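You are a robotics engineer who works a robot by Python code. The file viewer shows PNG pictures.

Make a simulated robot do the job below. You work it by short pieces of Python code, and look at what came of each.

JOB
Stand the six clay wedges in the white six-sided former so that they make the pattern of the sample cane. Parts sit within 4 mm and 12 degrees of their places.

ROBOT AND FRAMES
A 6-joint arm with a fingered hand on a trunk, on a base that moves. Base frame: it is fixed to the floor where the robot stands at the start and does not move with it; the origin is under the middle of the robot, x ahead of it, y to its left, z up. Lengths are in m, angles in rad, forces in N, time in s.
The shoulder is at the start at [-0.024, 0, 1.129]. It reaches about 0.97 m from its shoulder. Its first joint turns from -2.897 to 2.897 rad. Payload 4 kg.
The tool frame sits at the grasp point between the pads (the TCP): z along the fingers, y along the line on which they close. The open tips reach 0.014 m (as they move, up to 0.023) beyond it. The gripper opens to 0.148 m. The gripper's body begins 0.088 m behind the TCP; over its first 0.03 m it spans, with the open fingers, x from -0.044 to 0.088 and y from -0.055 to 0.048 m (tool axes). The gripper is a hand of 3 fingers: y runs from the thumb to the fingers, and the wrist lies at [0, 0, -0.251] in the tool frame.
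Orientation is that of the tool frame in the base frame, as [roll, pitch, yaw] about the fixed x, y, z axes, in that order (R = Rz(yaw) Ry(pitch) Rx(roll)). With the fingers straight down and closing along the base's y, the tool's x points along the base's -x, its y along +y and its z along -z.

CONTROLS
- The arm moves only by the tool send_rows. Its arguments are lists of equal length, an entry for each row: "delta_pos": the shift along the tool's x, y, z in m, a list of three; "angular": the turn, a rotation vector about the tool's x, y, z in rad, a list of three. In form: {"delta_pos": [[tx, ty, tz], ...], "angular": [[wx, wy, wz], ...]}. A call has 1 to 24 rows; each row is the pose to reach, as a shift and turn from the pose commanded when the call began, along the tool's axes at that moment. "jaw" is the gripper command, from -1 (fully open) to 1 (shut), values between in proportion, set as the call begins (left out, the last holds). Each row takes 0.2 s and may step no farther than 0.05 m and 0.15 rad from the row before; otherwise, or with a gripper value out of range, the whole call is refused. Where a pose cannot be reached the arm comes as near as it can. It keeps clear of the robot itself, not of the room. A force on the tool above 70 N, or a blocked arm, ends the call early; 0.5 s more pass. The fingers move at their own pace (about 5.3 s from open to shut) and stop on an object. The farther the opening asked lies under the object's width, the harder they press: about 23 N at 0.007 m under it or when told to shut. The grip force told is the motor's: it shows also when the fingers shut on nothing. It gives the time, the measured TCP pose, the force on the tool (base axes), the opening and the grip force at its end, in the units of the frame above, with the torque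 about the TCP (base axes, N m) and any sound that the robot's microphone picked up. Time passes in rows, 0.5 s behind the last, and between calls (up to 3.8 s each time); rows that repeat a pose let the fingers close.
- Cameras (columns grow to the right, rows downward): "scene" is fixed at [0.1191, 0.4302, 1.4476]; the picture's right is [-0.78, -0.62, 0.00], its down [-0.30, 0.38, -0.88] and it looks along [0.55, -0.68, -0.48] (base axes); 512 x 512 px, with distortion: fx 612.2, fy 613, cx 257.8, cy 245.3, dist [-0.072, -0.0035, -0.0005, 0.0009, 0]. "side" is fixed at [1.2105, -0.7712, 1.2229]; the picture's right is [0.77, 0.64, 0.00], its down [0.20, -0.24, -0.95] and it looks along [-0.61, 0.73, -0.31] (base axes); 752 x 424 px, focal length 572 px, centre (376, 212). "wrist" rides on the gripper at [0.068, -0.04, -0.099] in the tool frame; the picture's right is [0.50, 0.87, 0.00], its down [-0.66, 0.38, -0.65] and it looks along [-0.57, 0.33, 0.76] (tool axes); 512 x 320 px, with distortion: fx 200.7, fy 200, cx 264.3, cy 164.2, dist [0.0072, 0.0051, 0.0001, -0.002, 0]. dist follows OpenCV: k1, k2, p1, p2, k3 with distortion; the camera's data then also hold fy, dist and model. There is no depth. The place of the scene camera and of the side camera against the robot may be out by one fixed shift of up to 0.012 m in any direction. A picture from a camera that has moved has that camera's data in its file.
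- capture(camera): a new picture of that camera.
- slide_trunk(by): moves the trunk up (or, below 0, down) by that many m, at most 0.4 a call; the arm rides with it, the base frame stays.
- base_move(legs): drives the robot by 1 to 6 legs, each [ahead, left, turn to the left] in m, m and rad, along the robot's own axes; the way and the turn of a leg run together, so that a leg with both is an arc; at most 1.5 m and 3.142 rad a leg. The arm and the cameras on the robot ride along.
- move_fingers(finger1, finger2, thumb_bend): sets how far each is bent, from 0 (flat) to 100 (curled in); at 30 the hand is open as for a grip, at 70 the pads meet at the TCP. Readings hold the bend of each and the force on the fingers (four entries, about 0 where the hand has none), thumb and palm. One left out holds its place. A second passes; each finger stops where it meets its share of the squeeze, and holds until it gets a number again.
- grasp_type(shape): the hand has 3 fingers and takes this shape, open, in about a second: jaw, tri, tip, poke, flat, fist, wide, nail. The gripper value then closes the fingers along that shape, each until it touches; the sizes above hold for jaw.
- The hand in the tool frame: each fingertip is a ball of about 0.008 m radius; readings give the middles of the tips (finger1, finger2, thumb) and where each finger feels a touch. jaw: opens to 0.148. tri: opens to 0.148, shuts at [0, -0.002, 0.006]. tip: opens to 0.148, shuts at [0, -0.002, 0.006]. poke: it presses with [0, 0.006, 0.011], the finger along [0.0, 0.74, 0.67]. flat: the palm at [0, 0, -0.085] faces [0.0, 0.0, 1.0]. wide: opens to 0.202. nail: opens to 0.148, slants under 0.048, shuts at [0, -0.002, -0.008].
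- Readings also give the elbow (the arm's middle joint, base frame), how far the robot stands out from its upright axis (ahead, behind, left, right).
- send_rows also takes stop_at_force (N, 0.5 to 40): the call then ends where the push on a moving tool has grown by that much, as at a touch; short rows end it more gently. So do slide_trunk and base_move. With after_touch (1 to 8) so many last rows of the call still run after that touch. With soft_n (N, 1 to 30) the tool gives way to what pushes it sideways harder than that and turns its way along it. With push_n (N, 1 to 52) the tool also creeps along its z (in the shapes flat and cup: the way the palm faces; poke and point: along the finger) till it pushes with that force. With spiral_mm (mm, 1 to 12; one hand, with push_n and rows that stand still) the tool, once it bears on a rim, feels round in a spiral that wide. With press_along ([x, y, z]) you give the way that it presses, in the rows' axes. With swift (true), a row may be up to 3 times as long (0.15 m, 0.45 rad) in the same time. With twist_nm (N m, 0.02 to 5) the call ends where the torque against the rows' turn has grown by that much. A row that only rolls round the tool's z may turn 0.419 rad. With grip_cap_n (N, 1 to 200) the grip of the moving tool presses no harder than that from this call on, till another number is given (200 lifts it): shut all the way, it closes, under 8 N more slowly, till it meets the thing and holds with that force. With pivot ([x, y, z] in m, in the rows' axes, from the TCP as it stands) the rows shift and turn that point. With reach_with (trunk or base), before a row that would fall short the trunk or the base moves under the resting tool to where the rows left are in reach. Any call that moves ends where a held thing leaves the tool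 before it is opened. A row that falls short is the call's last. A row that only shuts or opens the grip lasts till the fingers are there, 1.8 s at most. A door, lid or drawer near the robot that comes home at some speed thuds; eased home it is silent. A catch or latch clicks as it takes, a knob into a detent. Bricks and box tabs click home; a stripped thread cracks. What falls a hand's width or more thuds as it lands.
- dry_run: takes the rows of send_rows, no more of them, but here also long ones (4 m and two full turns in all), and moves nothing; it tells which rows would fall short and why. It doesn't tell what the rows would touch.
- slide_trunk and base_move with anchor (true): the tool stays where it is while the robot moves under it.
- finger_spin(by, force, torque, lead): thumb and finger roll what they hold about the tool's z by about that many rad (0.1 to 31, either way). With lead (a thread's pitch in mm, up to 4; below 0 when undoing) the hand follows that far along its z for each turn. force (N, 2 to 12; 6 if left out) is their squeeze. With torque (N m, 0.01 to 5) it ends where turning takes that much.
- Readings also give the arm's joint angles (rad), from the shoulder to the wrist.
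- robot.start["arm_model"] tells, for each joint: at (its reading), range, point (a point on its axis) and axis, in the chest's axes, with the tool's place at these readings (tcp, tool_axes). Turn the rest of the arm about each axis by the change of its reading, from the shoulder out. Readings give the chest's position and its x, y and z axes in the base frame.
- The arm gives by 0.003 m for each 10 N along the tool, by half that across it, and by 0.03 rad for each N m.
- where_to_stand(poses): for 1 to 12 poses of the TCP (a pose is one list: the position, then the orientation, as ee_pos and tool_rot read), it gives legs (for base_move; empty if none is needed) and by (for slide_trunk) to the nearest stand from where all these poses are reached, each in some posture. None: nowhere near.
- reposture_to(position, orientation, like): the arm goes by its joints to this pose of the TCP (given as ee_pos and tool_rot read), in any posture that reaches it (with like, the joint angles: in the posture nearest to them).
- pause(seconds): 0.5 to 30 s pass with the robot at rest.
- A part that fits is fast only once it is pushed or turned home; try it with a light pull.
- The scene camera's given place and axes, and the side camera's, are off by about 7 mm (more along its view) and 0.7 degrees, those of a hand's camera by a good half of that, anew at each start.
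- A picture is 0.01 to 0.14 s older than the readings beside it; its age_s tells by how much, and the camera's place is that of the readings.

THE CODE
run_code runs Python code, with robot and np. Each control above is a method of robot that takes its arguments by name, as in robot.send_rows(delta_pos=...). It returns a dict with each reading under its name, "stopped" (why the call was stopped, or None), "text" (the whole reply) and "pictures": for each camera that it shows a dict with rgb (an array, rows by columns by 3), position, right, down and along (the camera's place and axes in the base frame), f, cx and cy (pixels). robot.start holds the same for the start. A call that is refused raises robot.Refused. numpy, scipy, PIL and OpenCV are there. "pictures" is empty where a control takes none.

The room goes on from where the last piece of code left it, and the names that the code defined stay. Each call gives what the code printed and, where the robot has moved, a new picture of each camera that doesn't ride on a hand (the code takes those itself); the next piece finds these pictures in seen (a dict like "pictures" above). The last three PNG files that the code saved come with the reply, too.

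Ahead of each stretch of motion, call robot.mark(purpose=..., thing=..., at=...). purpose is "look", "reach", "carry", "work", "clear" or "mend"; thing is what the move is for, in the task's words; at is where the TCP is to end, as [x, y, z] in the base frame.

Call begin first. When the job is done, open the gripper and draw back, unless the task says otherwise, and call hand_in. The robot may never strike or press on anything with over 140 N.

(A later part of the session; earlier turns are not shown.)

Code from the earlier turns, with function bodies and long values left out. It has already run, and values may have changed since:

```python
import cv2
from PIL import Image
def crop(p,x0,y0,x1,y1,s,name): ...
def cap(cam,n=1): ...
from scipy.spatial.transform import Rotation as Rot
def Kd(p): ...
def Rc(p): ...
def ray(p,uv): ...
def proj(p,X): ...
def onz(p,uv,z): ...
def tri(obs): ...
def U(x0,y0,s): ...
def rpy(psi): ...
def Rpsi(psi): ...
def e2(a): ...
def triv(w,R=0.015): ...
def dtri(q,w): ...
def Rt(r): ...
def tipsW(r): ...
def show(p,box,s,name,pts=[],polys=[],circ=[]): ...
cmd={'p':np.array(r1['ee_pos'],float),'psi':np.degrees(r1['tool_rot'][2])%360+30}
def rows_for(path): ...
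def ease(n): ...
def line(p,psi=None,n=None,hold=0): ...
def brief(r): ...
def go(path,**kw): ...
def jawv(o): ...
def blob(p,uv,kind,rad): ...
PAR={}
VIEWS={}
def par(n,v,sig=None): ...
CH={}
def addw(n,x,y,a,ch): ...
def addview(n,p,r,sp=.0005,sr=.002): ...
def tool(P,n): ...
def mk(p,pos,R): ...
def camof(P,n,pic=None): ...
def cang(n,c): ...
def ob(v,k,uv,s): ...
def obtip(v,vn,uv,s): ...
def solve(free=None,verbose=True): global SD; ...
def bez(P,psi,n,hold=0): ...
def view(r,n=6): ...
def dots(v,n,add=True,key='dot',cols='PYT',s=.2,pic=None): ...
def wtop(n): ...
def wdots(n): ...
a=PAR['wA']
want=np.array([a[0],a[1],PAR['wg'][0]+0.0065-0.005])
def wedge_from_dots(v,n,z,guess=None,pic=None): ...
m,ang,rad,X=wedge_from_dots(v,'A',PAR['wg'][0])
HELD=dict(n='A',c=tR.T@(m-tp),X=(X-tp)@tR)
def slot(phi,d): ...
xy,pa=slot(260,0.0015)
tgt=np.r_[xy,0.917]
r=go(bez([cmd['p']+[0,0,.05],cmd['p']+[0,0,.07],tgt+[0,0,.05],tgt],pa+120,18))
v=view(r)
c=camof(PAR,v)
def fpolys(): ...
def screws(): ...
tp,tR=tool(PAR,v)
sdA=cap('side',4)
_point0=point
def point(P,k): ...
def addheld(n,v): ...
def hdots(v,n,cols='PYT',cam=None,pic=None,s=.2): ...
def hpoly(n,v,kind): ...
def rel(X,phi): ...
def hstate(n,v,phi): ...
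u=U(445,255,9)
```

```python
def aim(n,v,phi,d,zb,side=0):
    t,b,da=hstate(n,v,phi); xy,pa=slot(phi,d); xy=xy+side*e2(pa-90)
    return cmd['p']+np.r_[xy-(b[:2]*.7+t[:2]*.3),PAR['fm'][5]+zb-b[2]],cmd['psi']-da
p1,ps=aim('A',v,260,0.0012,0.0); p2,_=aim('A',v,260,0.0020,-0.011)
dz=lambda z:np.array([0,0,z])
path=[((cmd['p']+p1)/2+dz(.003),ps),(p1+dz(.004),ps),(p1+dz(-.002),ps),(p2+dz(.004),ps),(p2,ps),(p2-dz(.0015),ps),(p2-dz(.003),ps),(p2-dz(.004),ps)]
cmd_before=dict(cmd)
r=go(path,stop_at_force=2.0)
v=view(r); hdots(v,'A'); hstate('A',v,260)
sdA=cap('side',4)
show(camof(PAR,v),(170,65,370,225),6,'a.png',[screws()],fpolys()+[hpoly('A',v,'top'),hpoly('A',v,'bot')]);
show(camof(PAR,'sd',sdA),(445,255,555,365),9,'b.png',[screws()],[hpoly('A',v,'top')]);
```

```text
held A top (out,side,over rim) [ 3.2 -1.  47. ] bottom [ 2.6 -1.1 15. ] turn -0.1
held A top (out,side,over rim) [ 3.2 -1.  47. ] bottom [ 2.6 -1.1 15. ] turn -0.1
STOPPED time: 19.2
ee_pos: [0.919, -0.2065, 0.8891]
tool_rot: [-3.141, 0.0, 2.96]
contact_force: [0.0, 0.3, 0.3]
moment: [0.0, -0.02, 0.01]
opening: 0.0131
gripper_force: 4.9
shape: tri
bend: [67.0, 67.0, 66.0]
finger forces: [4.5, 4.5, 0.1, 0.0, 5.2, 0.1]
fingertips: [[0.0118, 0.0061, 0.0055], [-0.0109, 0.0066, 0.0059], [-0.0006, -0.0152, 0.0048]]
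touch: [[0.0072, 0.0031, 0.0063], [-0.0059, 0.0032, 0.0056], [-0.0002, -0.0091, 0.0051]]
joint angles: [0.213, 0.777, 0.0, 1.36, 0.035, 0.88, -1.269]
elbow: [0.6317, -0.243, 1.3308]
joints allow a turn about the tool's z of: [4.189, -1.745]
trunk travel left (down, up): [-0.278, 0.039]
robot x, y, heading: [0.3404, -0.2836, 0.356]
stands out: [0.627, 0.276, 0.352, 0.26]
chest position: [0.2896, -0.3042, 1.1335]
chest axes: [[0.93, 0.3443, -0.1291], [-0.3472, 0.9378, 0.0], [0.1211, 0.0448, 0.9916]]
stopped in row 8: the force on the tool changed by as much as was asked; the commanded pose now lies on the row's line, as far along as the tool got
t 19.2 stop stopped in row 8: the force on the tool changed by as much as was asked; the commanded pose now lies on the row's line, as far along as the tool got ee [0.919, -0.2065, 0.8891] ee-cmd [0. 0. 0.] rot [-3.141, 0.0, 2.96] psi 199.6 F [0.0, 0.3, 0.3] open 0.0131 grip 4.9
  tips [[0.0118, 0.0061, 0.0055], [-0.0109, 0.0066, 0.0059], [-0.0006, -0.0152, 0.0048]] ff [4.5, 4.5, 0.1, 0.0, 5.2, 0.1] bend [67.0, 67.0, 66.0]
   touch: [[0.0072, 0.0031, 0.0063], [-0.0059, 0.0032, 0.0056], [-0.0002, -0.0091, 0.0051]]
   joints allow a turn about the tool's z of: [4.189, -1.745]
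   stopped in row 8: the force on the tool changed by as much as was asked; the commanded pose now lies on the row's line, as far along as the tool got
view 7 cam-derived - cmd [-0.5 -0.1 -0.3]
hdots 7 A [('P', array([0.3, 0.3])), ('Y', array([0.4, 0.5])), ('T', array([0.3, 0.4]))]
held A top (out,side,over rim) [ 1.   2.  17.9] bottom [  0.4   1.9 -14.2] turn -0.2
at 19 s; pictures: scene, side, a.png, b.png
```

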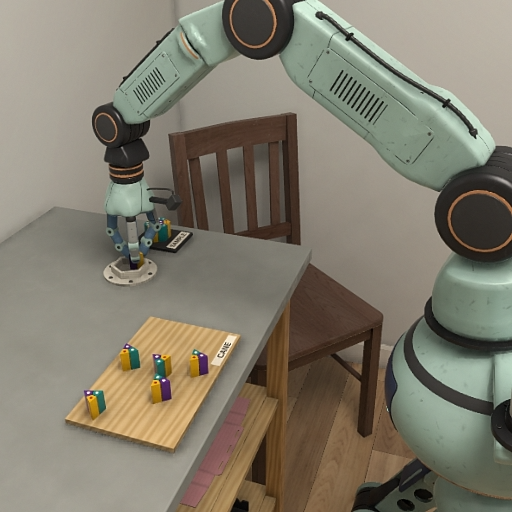

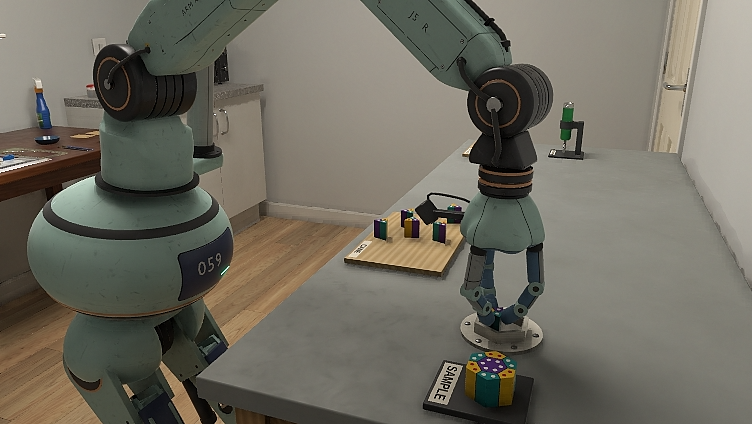

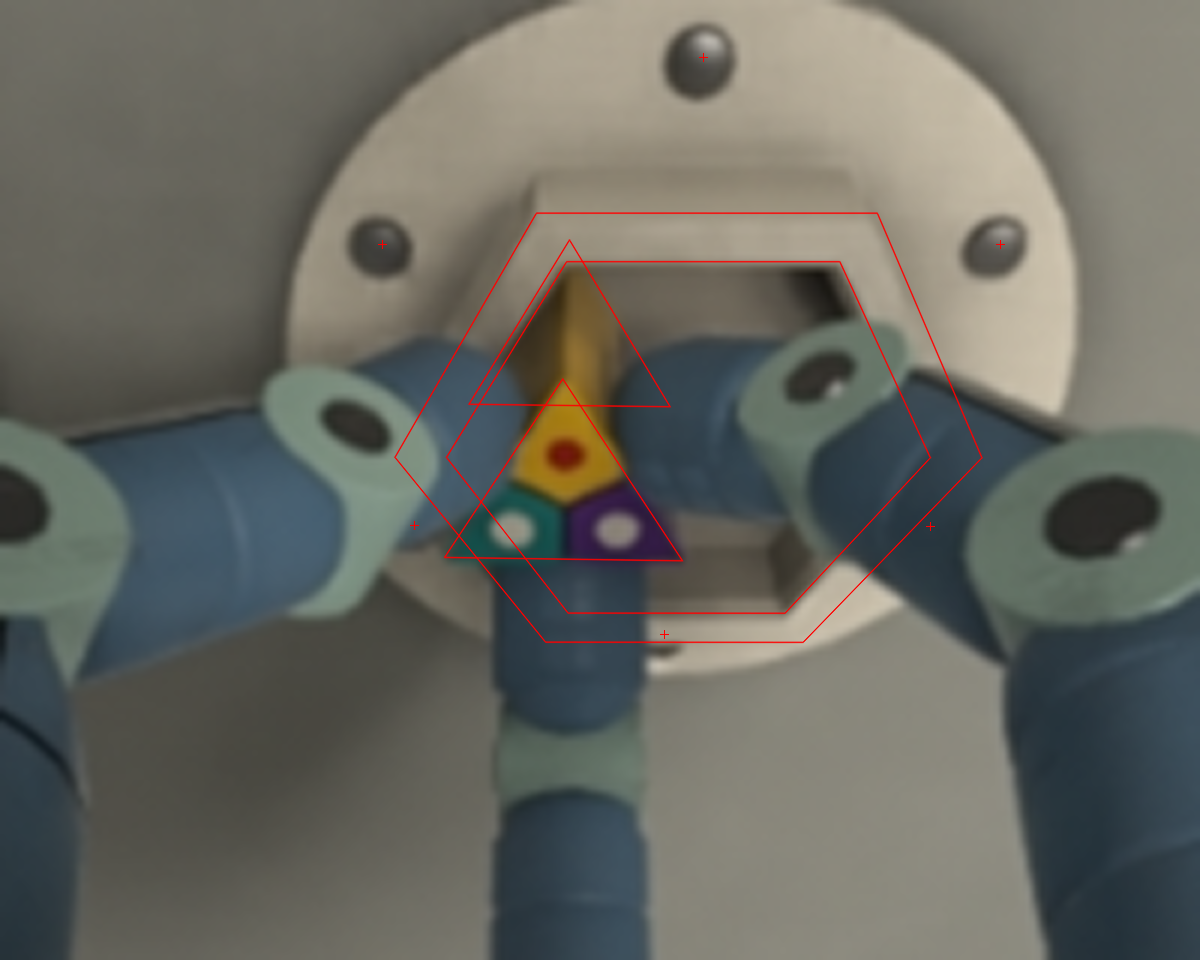

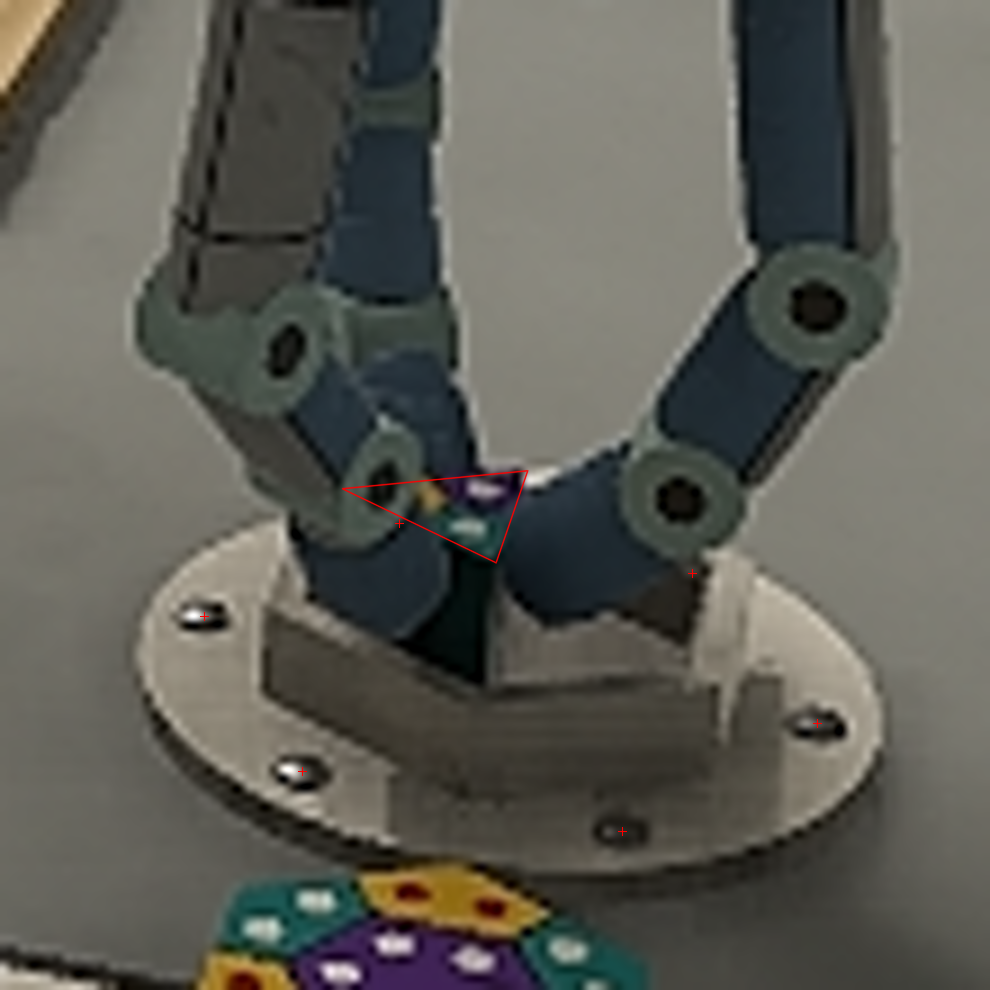

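```python
def samp(p,uv):
    uv=np.array(uv,np.float32); return cv2.remap(p['rgb'].astype(np.float32),uv[...,0],uv[...,1],cv2.INTER_CUBIC,borderMode=cv2.BORDER_REPLICATE)
LUM=np.array([.299,.587,.114])
def screwobs(v,angs=range(20,380,60)):
    c=camof(PAR,v); out=[]
    for a in angs:
        X=point(PAR,('screw',a)); q=proj(c,X)[0]; R=0.0038*c['f']/((X-c['position'])@c['along']); q0=q.copy()
        th=np.radians(np.arange(0,360,10)); D=np.c_[np.cos(th),np.sin(th)]; rr=np.arange(.45*R,1.6*R,.1)
        for it in range(2):
            L=samp(c,q+D[:,None,:]*rr[None,:,None])@LUM; g=np.gradient(cv2.GaussianBlur(L,(9,1),2),axis=1); i=g.argmax(1)
            E=q+D*rr[i][:,None]; ok=g.max(1)>0.8
            if ok.sum()<30: break
            (cx,cy),(A_,B_),an=cv2.fitEllipse(E[ok].astype(np.float32)); q=np.array([cx,cy])
        else:
            d=E[ok]-q; e=np.hypot(d@e2(an)/(A_/2),d@e2(an+90)/(B_/2)).std()
            if e<.05 and np.linalg.norm(q-q0)<4: ob(v,('screw',a),q,.25); out.append((a,(q-q0).round(1)))
    print('screws',v,out)
screwobs(v)
u=U(170,65,6)
for k,q in {('in',230):(564,266),('in',170):(839,267),('in',50):(785,613)}.items(): ob(v,k,u(*q),.3)
u=U(445,255,9)
for k,q in {('h','A','dot','P',v):(485,490),('h','A','dot','T',v):(468,527)}.items(): ob('sd',k,u(*q),.3)
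solve(verbose=False); print(PAR['fm'],PAR['v'+v],PAR['hA']); hstate('A',v,260); print(tool(PAR,v)[0],p2)
for k in VIEWS: 
    print(k,'true-ee',(1000*(tool(PAR,k)[0]-VIEWS[k]['r']['ee_pos'])).round(1),'true-pc',(1000*(tool(PAR,k)[0]-VIEWS[k]['pc'])).round(1))
```

```text
screws 7 [(140, array([-0.8,  0.5])), (200, array([-0.7,  0.6])), (260, array([-0.4,  0.6]))]
[  0.9199  -0.1914 -10.2273   0.8552   0.042    0.8689   0.0355   0.0292] [-0.0003  0.0001  0.      0.0007 -0.0001 -0.0005] [-0.0002 -0.0009  0.0022 -0.0132  0.0008 90.2683]
held A top (out,side,over rim) [ 0.9  1.5 17.9] bottom [  0.5   1.4 -14.2] turn -0.5
[ 0.9185 -0.2065  0.889 ] [ 0.9175 -0.2079  0.891 ]
0 true-ee [-0.7  0.2 -0.1] true-pc [ 0.  -0.5 -1.1]
1 true-ee [ 1.   0.1 -0.4] true-pc [-0.3  0.3  0.2]
2 true-ee [-0.3  0.4  0.5] true-pc [-0.1 -0.2  0.2]
3 true-ee [-0.5 -0.2  0.8] true-pc [ 0.2 -0.1 -1.1]
4 true-ee [-0.4  0.8 -0.1] true-pc [ 0.7 -0.6 -0.5]
5 true-ee [-0.5  0.7  0.2] true-pc [ 0.5 -0.6 -0.2]
6 true-ee [-0.9 -0.3  0.9] true-pc [ 1.1 -0.4 -0.6]
7 true-ee [-0.5 -0.  -0.1] true-pc [-0.1  0.1  0.1]
at 19 s; pictures: none, as the robot has not moved
```

```python
cmd['p']=np.r_[p2[:2],0.8885]; cmd['psi']=ps
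p3,ps3=aim('A',v,260,0.0019,-0.0139)
r=go([(p3,cmd['psi'])])
v=view(r); hdots(v,'A'); screwobs(v); solve(['v'+v],verbose=False); hstate('A',v,260); print(tool(PAR,v)[0]-cmd['p'])
```

```text
held A top (out,side,over rim) [ 0.9  1.5 17.9] bottom [  0.5   1.4 -14.2] turn -0.5
t 19.9 stop None ee [0.9167, -0.2086, 0.889] ee-cmd [0.8 0.3 0.2] rot [-3.141, 0.0, 2.958] psi 199.5 F [0.3, 1.3, 0.3] open 0.0131 grip 5.0
  tips [[0.0118, 0.0061, 0.0055], [-0.0109, 0.0066, 0.0059], [-0.0006, -0.0152, 0.0048]] ff [4.9, 5.2, 0.1, 0.1, 4.3, 0.0] bend [67.0, 67.0, 66.0]
   touch: [[0.0069, 0.0035, 0.0061], [-0.0059, 0.0029, 0.0063], [-0.0001, -0.0094, 0.0057]]
   joints allow a turn about the tool's z of: [4.189, -1.745]
view 8 cam-derived - cmd [0.2 1.4 0.4]
hdots 8 A [('P', array([0.3, 0.3])), ('Y', array([0.2, 0.2])), ('T', array([0.3, 0.3]))]
screws 8 [(140, array([-0.6, -0.1])), (200, array([-0.4, -0.3])), (260, array([-0.4, -0.2]))]
held A top (out,side,over rim) [ 2.5 -0.3 18.2] bottom [  2.1  -0.4 -13.9] turn -0.5
[0.0005 0.0012 0.0005]
at 20 s; pictures: scene, side
```

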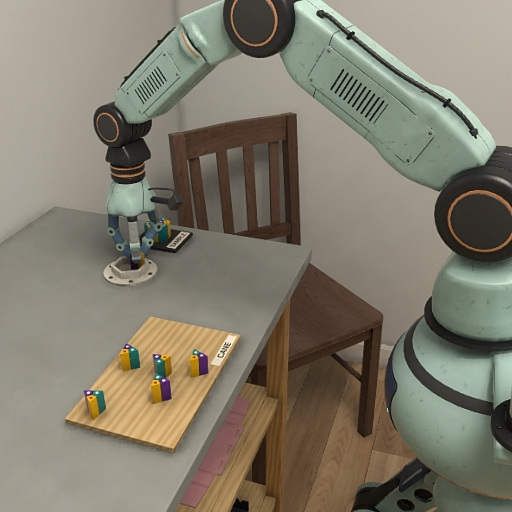

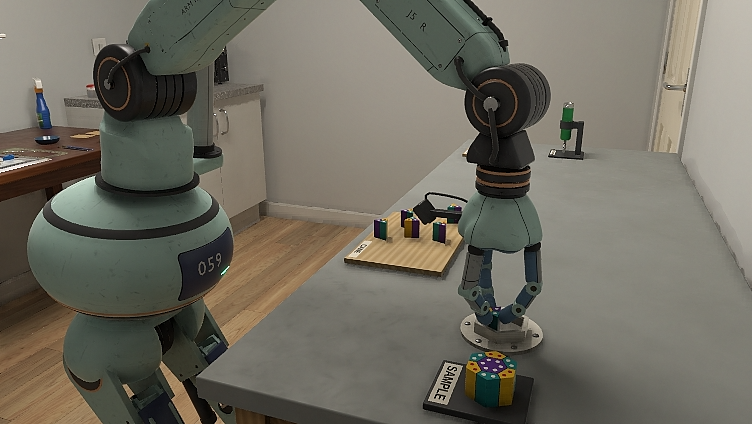

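```python
robot.mark(purpose='clear',thing='first clay wedge',at=(cmd['p']+dz(.03)).tolist())
r=go([(cmd['p'],cmd['psi'])],jaw=jawv(0.022))
v=view(r); screwobs(v)
def placed(n,phi,v):
    xy,pa=slot(phi,0.002); CH[n+'p']=CH[n]; par('w'+n+'p',[xy[0],xy[1],pa,PAR['fm'][5]+0.018],[1,1,100,.0003]); dots(v,n+'p'); PL[n+'p']=phi
PL={}
def pstate():
    for n,phi in PL.items():
        w=PAR['w'+n]; print(n,phi,rel(np.r_[w[:2],w[3]],phi),'turn',round((w[2]-slot(phi,0)[1]+180)%360-180,1))
placed('A',260,v); solve(['v'+v,'wAp'],verbose=False); pstate()
sdA=cap('side',4)
show(camof(PAR,v),(170,65,370,225),6,'a.png',[screws()],fpolys()[:1]+[wtop('Ap')]);
show(camof(PAR,'sd',sdA),(445,255,555,365),9,'b.png',[screws()],[wtop('Ap')]);
def boardcheck(names):
    p=cap('scene',4)
    for n in names: dots('sc',n,add=False,pic=p)
boardcheck('BCDEF')
```

```text
t 20.9 stop None ee [0.9166, -0.2088, 0.889] ee-cmd [0.7 0.1 0.2] rot [-3.141, -0.002, 2.958] psi 199.5 F [-0.8, 0.6, 0.4] open 0.0214 grip 0.1
  tips [[0.0157, 0.0089, 0.006], [-0.0164, 0.0087, 0.0063], [0.0004, -0.0189, 0.0056]] ff [0.1, 0.1, 0.1, 0.0, 0.1, 0.0] bend [64.0, 64.0, 64.0]
   mean force: [0.43, 0.5, 0.06]
   joints allow a turn about the tool's z of: [4.189, -1.745]
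view 9 cam-derived - cmd [0.1 1.2 0.4]
screws 9 [(140, array([-0.6, -0.1])), (200, array([-0.4, -0.3])), (260, array([-0.3, -0.2]))]
9 Ap [('P', array([ 0.5, -0.2])), ('Y', array([ 0.7, -0.2])), ('T', array([ 0.6, -0.3]))]
Ap 260 [ 1.4 -0.3 18. ] turn -0.5
sc B [('P', array([-0.1, -0.1])), ('Y', array([-0.,  0.])), ('T', array([-0.1,  0. ]))]
sc C [('P', array([-0.1, -0. ])), ('Y', array([-0.,  0.])), ('T', array([-0., -0.]))]
sc D [('P', array([-0., -0.])), ('Y', array([0., 0.])), ('T', array([0., 0.]))]
sc E [('P', array([-0.,  0.])), ('Y', array([-0., -0.])), ('T', array([-0.1, -0. ]))]
sc F [('P', array([0., 0.])), ('Y', array([-0.1, -0. ])), ('T', array([0. , 0.1]))]
at 21 s; pictures: scene, side, a.png, b.png
```

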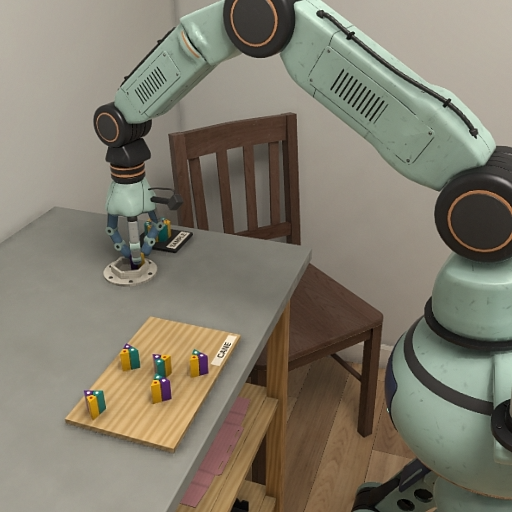

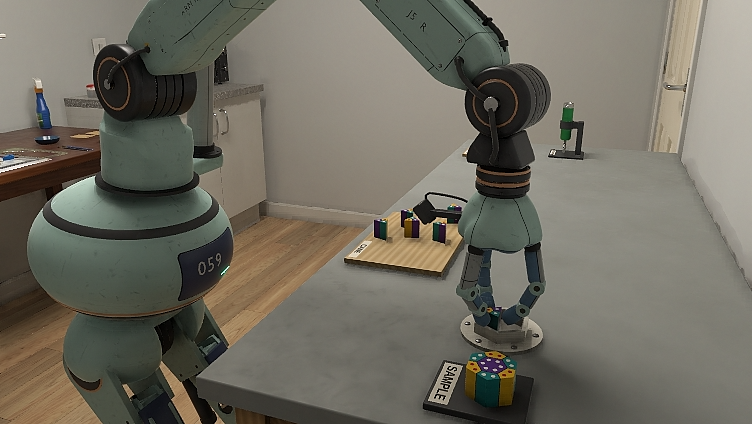

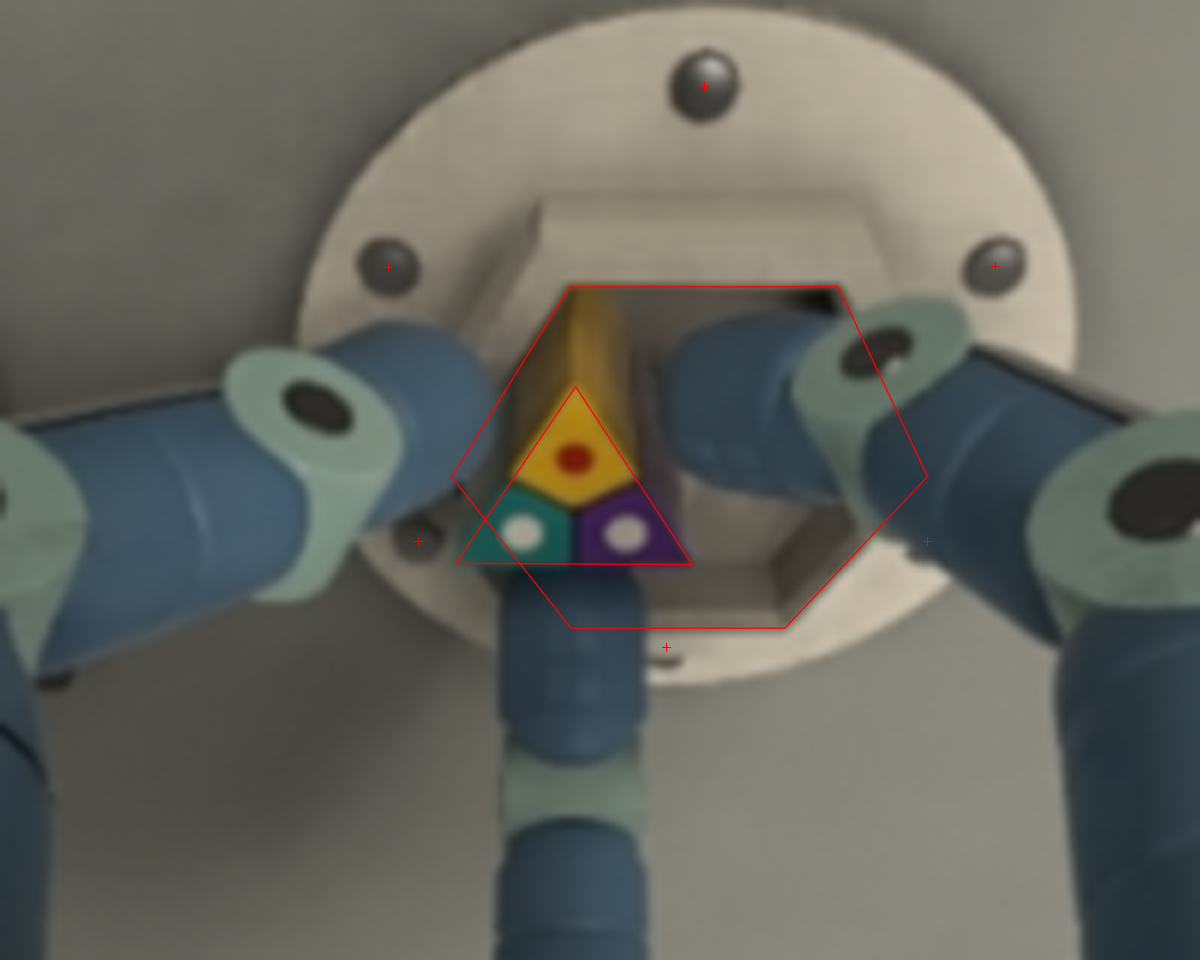

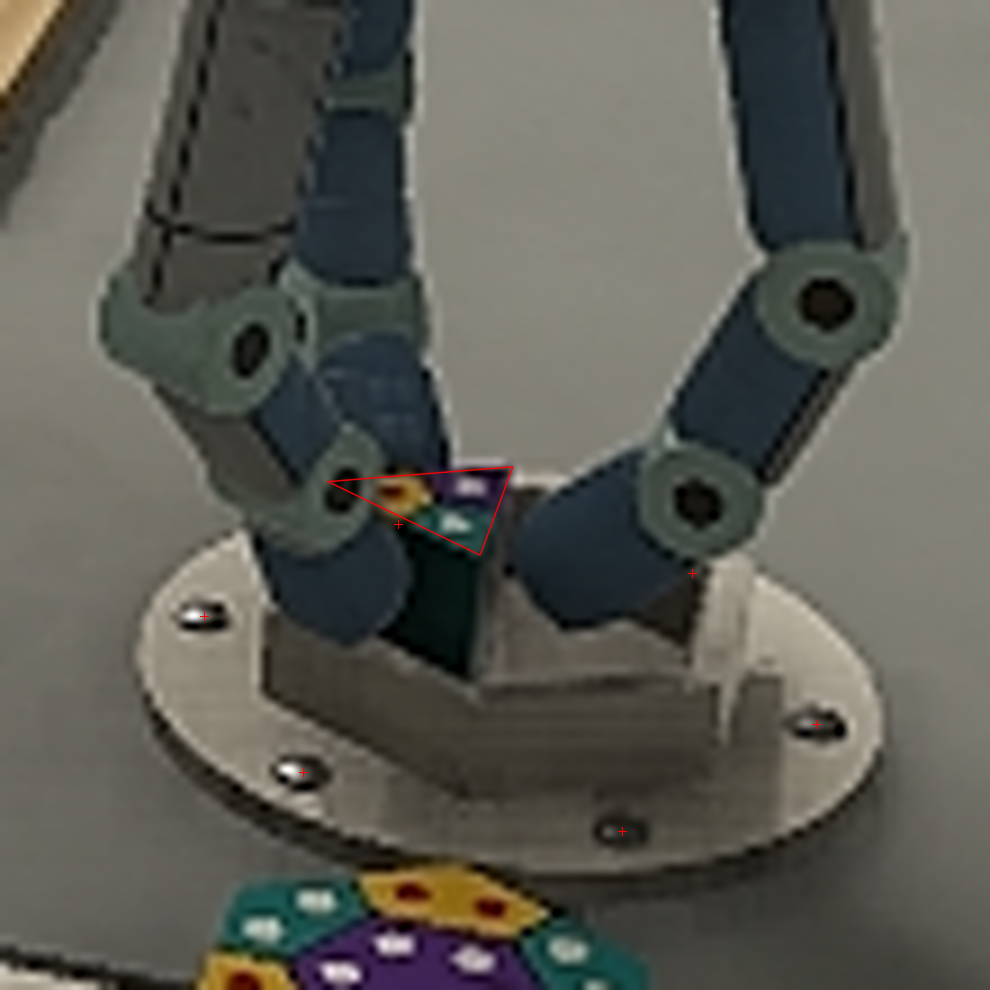

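```python
OFFB=np.array([-0.0005,0.0013,0.0005])
def arc(tgt,psi,n,up=0.03,top=0.945,down=0.03):
    # straight up, over, straight down; the turn only in the high part
    p0=cmd['p']; tgt=np.array(tgt,float)
    P=[p0,p0+dz(up),np.r_[p0[:2],top+.012],np.r_[tgt[:2],top+.012],tgt+dz(down),tgt]
    ts=np.linspace(0,1,400); C=[]
    for s in ts:
        Q=P
        while len(Q)>1: Q=[a+(b-a)*s for a,b in zip(Q,Q[1:])]
        C.append(Q[0])
    C=np.array(C); out=[]
    for s in 0.5*ease(n)+0.5*np.arange(1,n+1)/n:
        q=C[int(round(s*399))]; w=np.clip((s-.12)/.8,0,1); w=0.5*w+0.5*w*w*(3-2*w)
        out.append((q,cmd['psi']+(psi-cmd['psi'])*w))
    return out
def near(a,ref): return a+120*round((ref-a)/120)
def approach(n,psi,name,rows=18,**kw):
    a=PAR['w'+n]; tgt=np.array([a[0],a[1],0.917])-OFFB
    path=arc(tgt,near(a[2],psi),rows)
    robot.mark(purpose='reach',thing=name,at=[a[0],a[1],0.896])
    r=go(path,**kw); v=view(r); dots(v,n,add=False); return r,v
pp=arc(np.array([0.6998,0.0003,0.917]),209.6,18); print(np.array([np.r_[1000*(p-cmd['p']),s] for p,s in pp]).round(1))
assert max(np.linalg.norm(a[0]-b[0]) for a,b in zip(pp,pp[1:]))<0.05
r,v=approach('B',210,'second clay wedge',jaw=jawv(0.034))
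show(camof(PAR,v),(130,0,410,220),4,'a.png',[wdots(n) for n in 'BCDEF'],[wtop(n) for n in 'BCDEF']);
```

```text
[[  -0.1    0.1    5.   199.7]
 [  -0.7    0.7   11.2  199.7]
 [  -3.1    3.    18.5  199.7]
 [  -8.8    8.5   26.7  200.1]
 [ -18.7   18.1   34.6  200.7]
 [ -34.    32.9   42.1  201.4]
 [ -55.4   53.6   48.9  202.3]
 [ -80.5   77.9   54.   203.3]
 [-108.5  105.1   57.4  204.3]
 [-135.6  131.3   58.8  205.4]
 [-160.7  155.5   58.5  206.4]
 [-182.   176.2   56.5  207.4]
 [-197.4  191.1   53.1  208.2]
 [-207.3  200.6   48.8  208.8]
 [-213.   206.1   43.5  209.3]
 [-215.3  208.4   38.1  209.6]
 [-216.   209.1   32.9  209.6]
 [-216.1  209.2   28.2  209.6]]
t 24.8 stop None ee [0.7018, -0.0004, 0.9151] ee-cmd [ 1.8  0.3 -1.4] rot [-3.137, 0.002, 3.14] psi 209.9 F [1.6, -0.4, -0.1] open 0.0329 grip 0.1
  tips [[0.0209, 0.012, 0.0062], [-0.0209, 0.012, 0.0056], [0.0013, -0.0247, 0.0057]] ff [0.1, 0.1, 0.1, 0.1, 0.0, 0.1] bend [61.0, 61.0, 61.0]
   joints allow a turn about the tool's z of: [3.84, -2.094]
view 10 cam-derived - cmd [ 0.7  0.3 -0.5]
10 B [('P', array([-0.4,  1.2])), ('Y', array([-0.3,  1.2])), ('T', array([-0.4,  1.3]))]
at 25 s; pictures: scene, side, a.png
```

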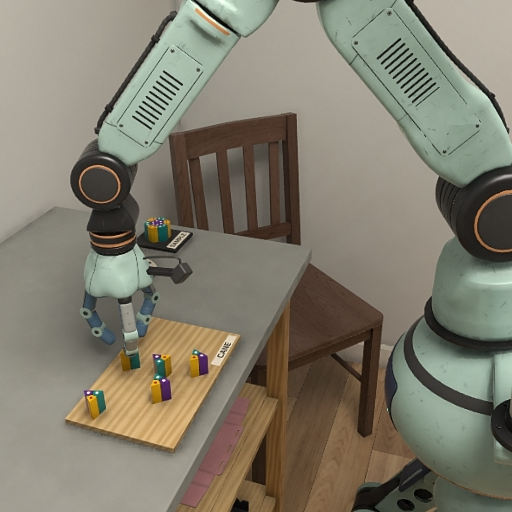

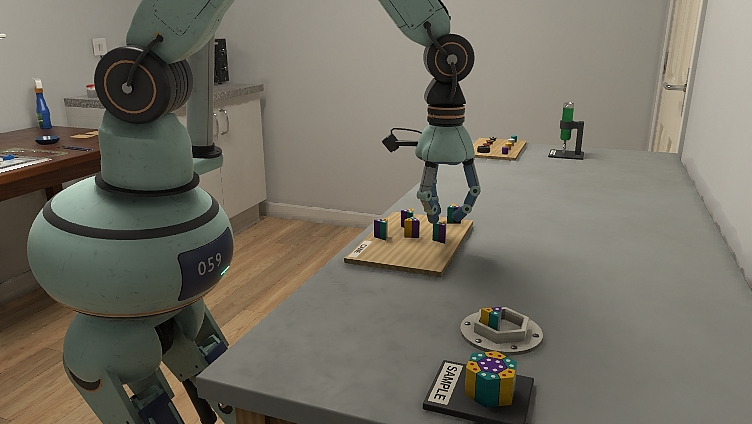

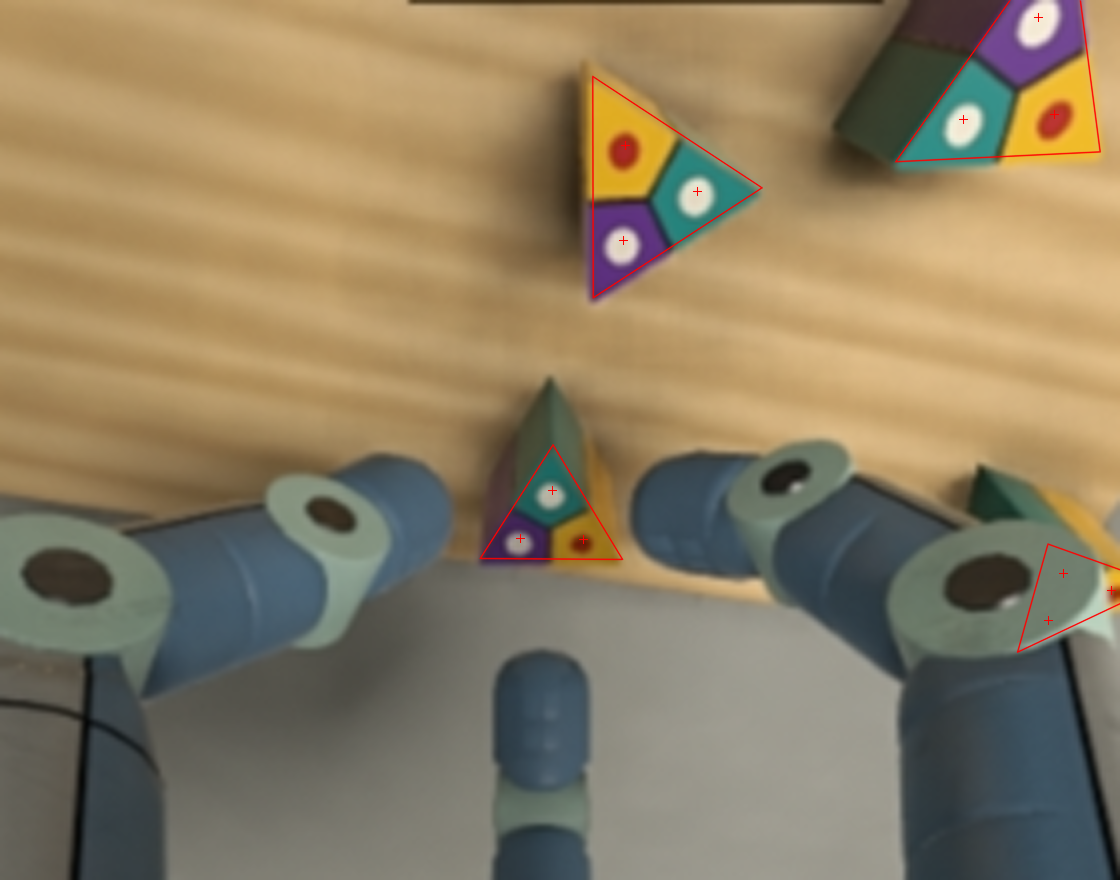

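```python
for n in 'BCE': dots(v,n)
solve(verbose=False); print(PAR['wg'],PAR['fm'],PAR['he']); pstate()
def grip(n,v,zt=0.0027):
    tp,tR=tool(PAR,v); a=PAR['w'+n]; want=np.r_[a[:2],PAR['wg'][0]]-tR@np.array([-0.0001,-0.0007,zt])
    psi_true=np.degrees(np.arctan2(tR[1,0],tR[0,0]))+30; dpsi=(a[2]-psi_true+60)%120-60
    print('move',(1000*(want-tp)).round(1),round(dpsi,1))
    tgt=cmd['p']+want-tp
    r=go(line(tgt,cmd['psi']+dpsi,n=4)); v=view(r); dots(v,n); solve(['v'+v],verbose=False)
    tp,tR=tool(PAR,v); e=tR.T@(np.r_[a[:2],PAR['wg'][0]]-tp); print('wedge in tool',(1000*e).round(1))
    assert np.hypot(*e[:2])<0.003 and abs(e[2]-zt)<0.0012
    r=go([(cmd['p'],cmd['psi'])],jaw=1.0,grip_cap_n=5); v2=view(r)
    PAR['v'+v2]=np.r_[tp-VIEWS[v2]['pos'],Rot.from_matrix(tR@VIEWS[v2]['R'].T).as_rotvec()]
    addheld(n,v2)
    show(camof(PAR,v2),(190,70,340,200),7,'a.png',[],[hpoly(n,v2,'top'),hpoly(n,v2,'bot')])
    return r,v2
r,v=grip('B',v)
```

```text
10 B [('P', array([-0.4,  1.2])), ('Y', array([-0.3,  1.2])), ('T', array([-0.4,  1.3]))]
10 C [('P', array([-0.4,  1.4])), ('Y', array([-0.5,  1.6])), ('T', array([-0.4,  1.5]))]
10 E [('Y', array([0. , 1.4])), ('T', array([0. , 1.5]))]
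[0.8928 0.0065 0.0151 0.0321] [  0.9198  -0.1914 -10.3359   0.8552   0.0419   0.8689   0.0355   0.0292] [-0.001   0.001  -0.0013 -0.0009 -0.0063  0.0009]
Ap 260 [ 1.4 -0.3 17.9] turn -0.4
move [ -1.4   1.9 -19.5] -0.2
t 25.9 stop None ee [0.6998, 0.0018, 0.8956] ee-cmd [ 1.1  0.6 -1.4] rot [-3.137, 0.002, 3.14] psi 209.9 F [0.6, -0.4, -0.1] open 0.0329 grip 0.1
  tips [[0.0209, 0.012, 0.0062], [-0.0209, 0.012, 0.0056], [0.0013, -0.0247, 0.0057]] ff [0.0, 0.1, 0.0, 0.0, 0.0, 0.0] bend [61.0, 61.0, 61.0]
   joints allow a turn about the tool's z of: [3.84, -2.094]
view 11 cam-derived - cmd [-0.5  0.9 -0.3]
11 B [('P', array([0.7, 0.5])), ('Y', array([0.6, 0.5])), ('T', array([0.8, 0.5]))]
wedge in tool [-0.7 -0.6  3.2]
t 27.4 stop None ee [0.6997, 0.002, 0.8958] ee-cmd [ 1.   0.8 -1.2] rot [-3.137, 0.002, 3.14] psi 209.9 F [-0.6, 0.6, 0.9] open 0.0141 grip 4.0
  tips [[0.0116, 0.0066, 0.0051], [-0.0118, 0.0071, 0.005], [0.0004, -0.0138, 0.0051]] ff [2.9, 3.3, 0.1, 0.1, 3.2, 0.2] bend [67.0, 67.0, 66.0]
   mean force: [-0.2, -0.08, 0.32]
   touch: [[0.0063, 0.0038, 0.0053], [-0.007, 0.0047, 0.0052], [-0.0001, -0.0081, 0.0057]]
   joints allow a turn about the tool's z of: [3.84, -2.094]
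view 12 cam-derived - cmd [-0.6  1.1 -0.1]
held B [0.6992 0.0014 0.8928] -29.80555255366143 0.006573600029923776 was [  0.6997   0.0008 -30.2975] in tool [-0.0002 -0.      0.0032]
at 27 s; pictures: scene, side, a.png
```

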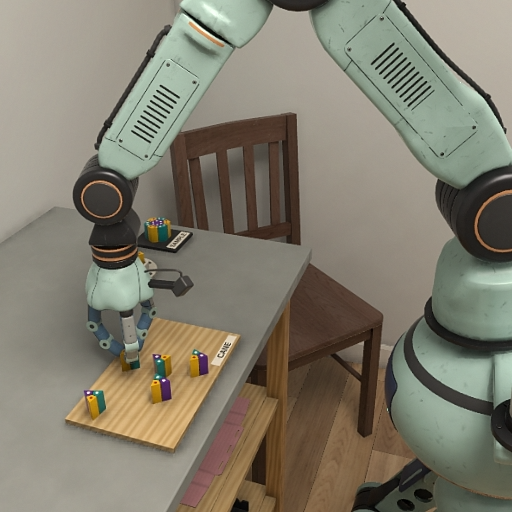

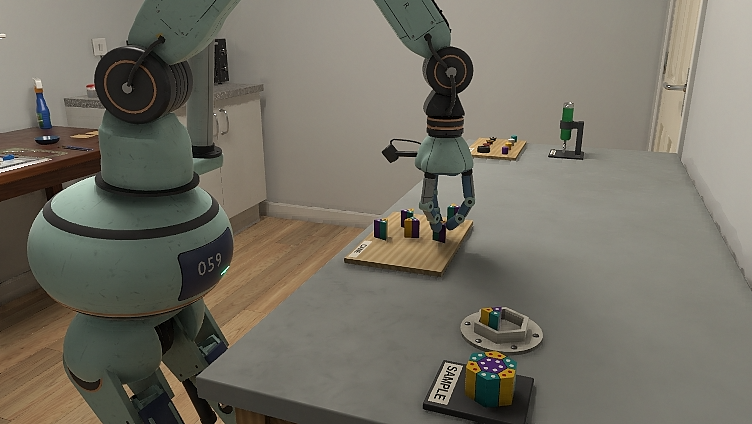

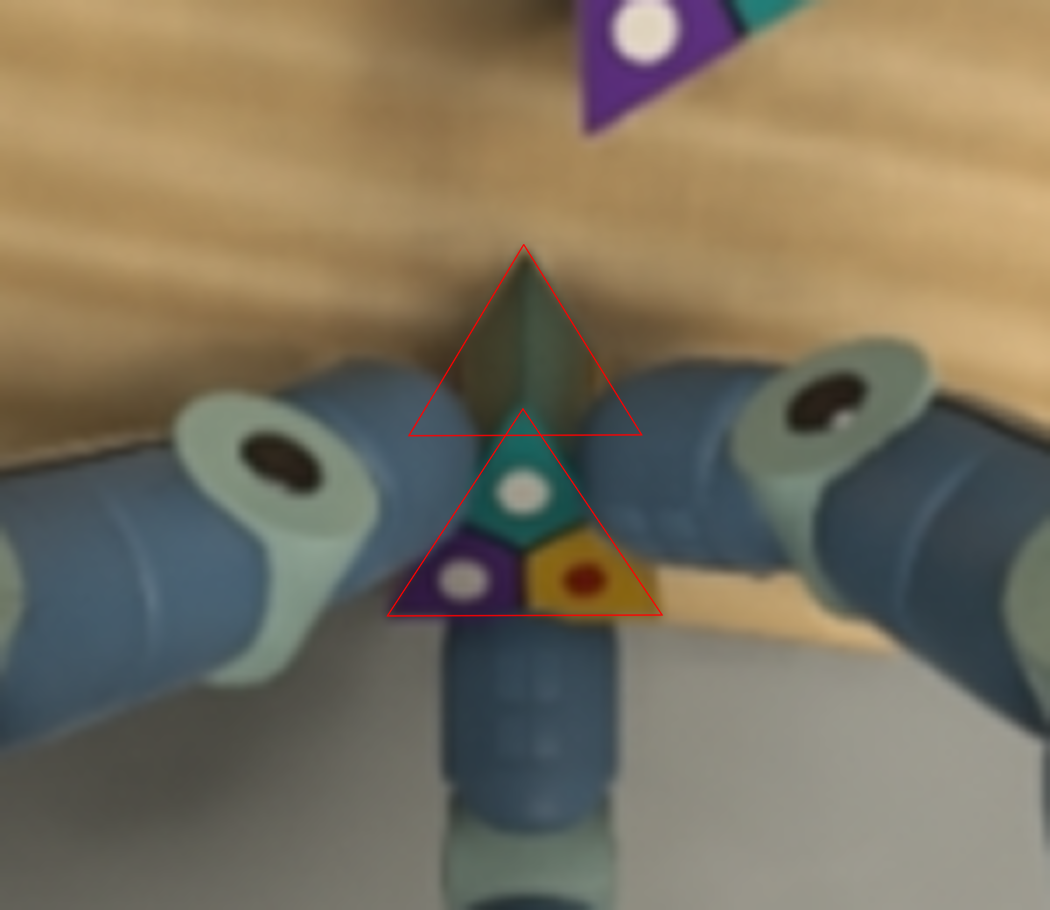

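```python
def polydist(A,B):
    best=-1e9
    for P,Q in((A,B),(B,A)):
        c=P.mean(0)
        for i in range(3):
            m=(P[i]+P[(i+1)%3])/2; nn=(m-c)/np.linalg.norm(m-c); best=max(best,((Q-m)@nn).min())
    return best
def pathclear(path,pa_end,others,off):
    pts_=[(cmd['p'],cmd['psi'])]+path; out={}
    for (a,sa),(b,sb) in zip(pts_,pts_[1:]):
        for s in np.linspace(0,1,6):
            p=a+(b-a)*s+off; ps=sa+(sb-sa)*s; T=triv([p[0],p[1],pa_end+ps-path[-1][1]])
            for n in others:
                Wn=wtop(n); d=max(polydist(T,Wn[:,:2]),p[2]-0.0355-Wn[0,2]); out[n]=min(out.get(n,1),d)
    return {k:round(1000*x,1) for k,x in out.items()}
def carry(n,v,phi,d,zb,name,rows,others,off=np.array([0.0005,0.0008,0.0]),dry=False):
    tp,tR=tool(PAR,v); t=point(PAR,('h',n,'ctop','P',v)); p=point(PAR,('h',n,'top','P',v))-t
    xy,pa=slot(phi,d); turn=(pa-np.degrees(np.arctan2(p[1],p[0]))+180)%360-180
    o=Rot.from_euler('z',turn,degrees=True).apply(t-tp)
    tgt=np.r_[xy,PAR['fm'][5]+zb+PAR['wg'][3]]-o-off
    path=arc(tgt,cmd['psi']+turn,rows,up=0.06,top=0.95,down=0.05)
    pts_=[(cmd['p'],cmd['psi'])]+path
    cl=pathclear(path,pa,others,off)
    print('turn',turn,'step',max(np.linalg.norm(a[0]-b[0]) for a,b in zip(pts_,pts_[1:])),max(abs(np.radians(a[1]-b[1])) for a,b in zip(pts_,pts_[1:])),'clear',cl)
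    if dry: return path
    assert min(cl.values())>1.5
    xy0,_=slot(phi,0.0015); robot.mark(purpose='carry',thing=name,at=[xy0[0],xy0[1],0.9])
    r=go(path); v=view(r); hdots(v,n); screwobs(v); return r,v
def pics(v,n=None):
    global sdA,scA
    sdA=cap('side',4); scA=cap('scene',4)
    H=[hpoly(n,v,'top'),hpoly(n,v,'bot')] if n else []
    a=show(camof(PAR,v),(165,55,365,225),6,'a.png',[screws()]+[wdots(k) for k in PL],fpolys()[:1]+H+[wtop(k) for k in PL])
    b=show(camof(PAR,'sd',sdA),(460,268,545,353),9,None,[],H+[wtop(k) for k in PL]); b2=show(camof(PAR,'sd',sdA),(460,268,545,353),9,None)
    Image.fromarray(np.hstack([b,b2])).save('b.png')
    b=show(camof(PAR,'sc',scA),(100,228,164,292),12,None,[],H+[wtop(k) for k in PL]); b2=show(camof(PAR,'sc',scA),(100,228,164,292),12,None)
    Image.fromarray(np.hstack([b,b2])).save('c.png')
r,v=carry('B',v,20,0.003,0.005,'second clay wedge',24,['Ap','C','D','E','F'])
solve(['v'+v,'hB'],verbose=False); hstate('B',v,20); pics(v,'B')
```

```text
turn -130.53069447825834 step 0.029671281278461355 0.18496055813518686 clear {'Ap': np.float64(3.5), 'C': np.float64(17.2), 'D': np.float64(79.7), 'E': np.float64(58.4), 'F': np.float64(74.9)}
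Traceback (most recent call last):
  File "code22", line 38, in <module>
    r,v=carry('B',v,20,0.003,0.005,'second clay wedge',24,['Ap','C','D','E','F'])
        ~~~~~^^^^^^^^^^^^^^^^^^^^^^^^^^^^^^^^^^^^^^^^^^^^^^^^^^^^^^^^^^^^^^^^^^^^
  File "code22", line 28, in carry
    r=go(path); v=view(r); hdots(v,n); screwobs(v); return r,v
  File "code8", line 21, in go
    r=robot.send_rows(delta_pos=dp,angular=an,**kw)
Refused: row 10 steps farther than a row can; nothing moved
at 27 s; pictures: scene, side
```

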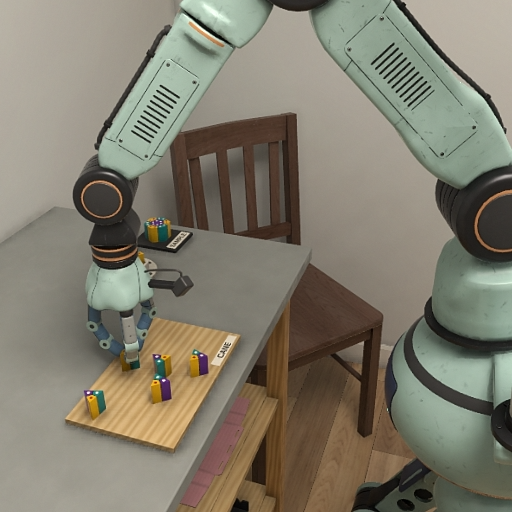

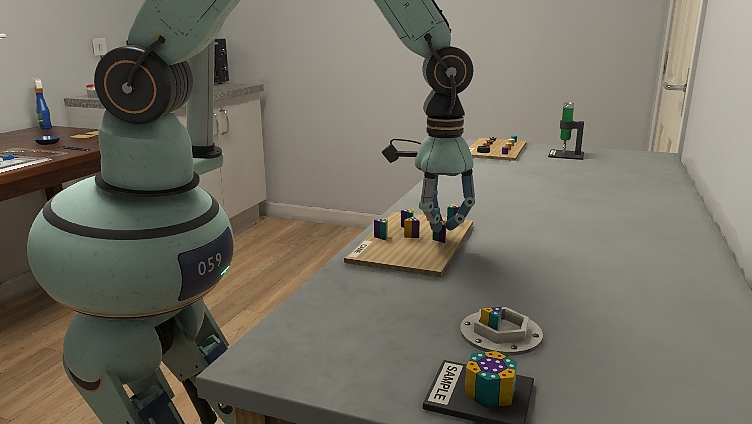

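```python
_arc0=arc
def arc(tgt,psi,n,**kw):
    P=_arc0(tgt,psi,n,**kw); w=np.ones(n); w[:4]=[0,0,.4,.8]; w[-4:]=[.8,.4,0,0]; w=np.cumsum(w)/w.sum()
    return [(p,cmd['psi']+(psi-cmd['psi'])*s) for (p,_),s in zip(P,w)]
r,v=carry('B',v,20,0.003,0.005,'second clay wedge',23,['Ap','C','D','E','F'])
solve(['v'+v,'hB'],verbose=False); hstate('B',v,20); pics(v,'B')
```

```text
turn -130.53069447825834 step 0.030532363387096154 0.13093048238852845 clear {'Ap': np.float64(3.5), 'C': np.float64(17.4), 'D': np.float64(79.7), 'E': np.float64(58.4), 'F': np.float64(74.9)}
t 32.4 stop None ee [0.9378, -0.1836, 0.9099] ee-cmd [1.3 2.4 0.7] rot [3.137, 0.0, 0.856] psi 79.0 F [-0.9, -0.4, 0.0] open 0.013 grip 4.1
  tips [[0.0121, 0.0072, 0.0053], [-0.0121, 0.0065, 0.0055], [0.0004, -0.0138, 0.0051]] ff [3.1, 3.2, 0.0, 0.1, 3.2, 0.0] bend [67.0, 67.0, 66.0]
   touch: [[0.0064, 0.003, 0.0067], [-0.0075, 0.0035, 0.0061], [0.0001, -0.0082, 0.0066]]
   joints allow a turn about the tool's z of: [2.094, -3.84]
view 13 cam-derived - cmd [2.3 2.6 1. ]
hdots 13 B [('P', array([-0.2,  0.1])), ('Y', array([-0.,  0.])), ('T', array([0.1, 0.1]))]
screws 13 [(20, array([ 2.1, -0.9])), (80, array([ 2.2, -1.2])), (140, array([ 1.8, -1.2]))]
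held B top (out,side,over rim) [ 3.1  1.3 38.1] bottom [3.  1.3 6. ] turn -0.5
at 32 s; pictures: scene, side, a.png, b.png, c.png
```

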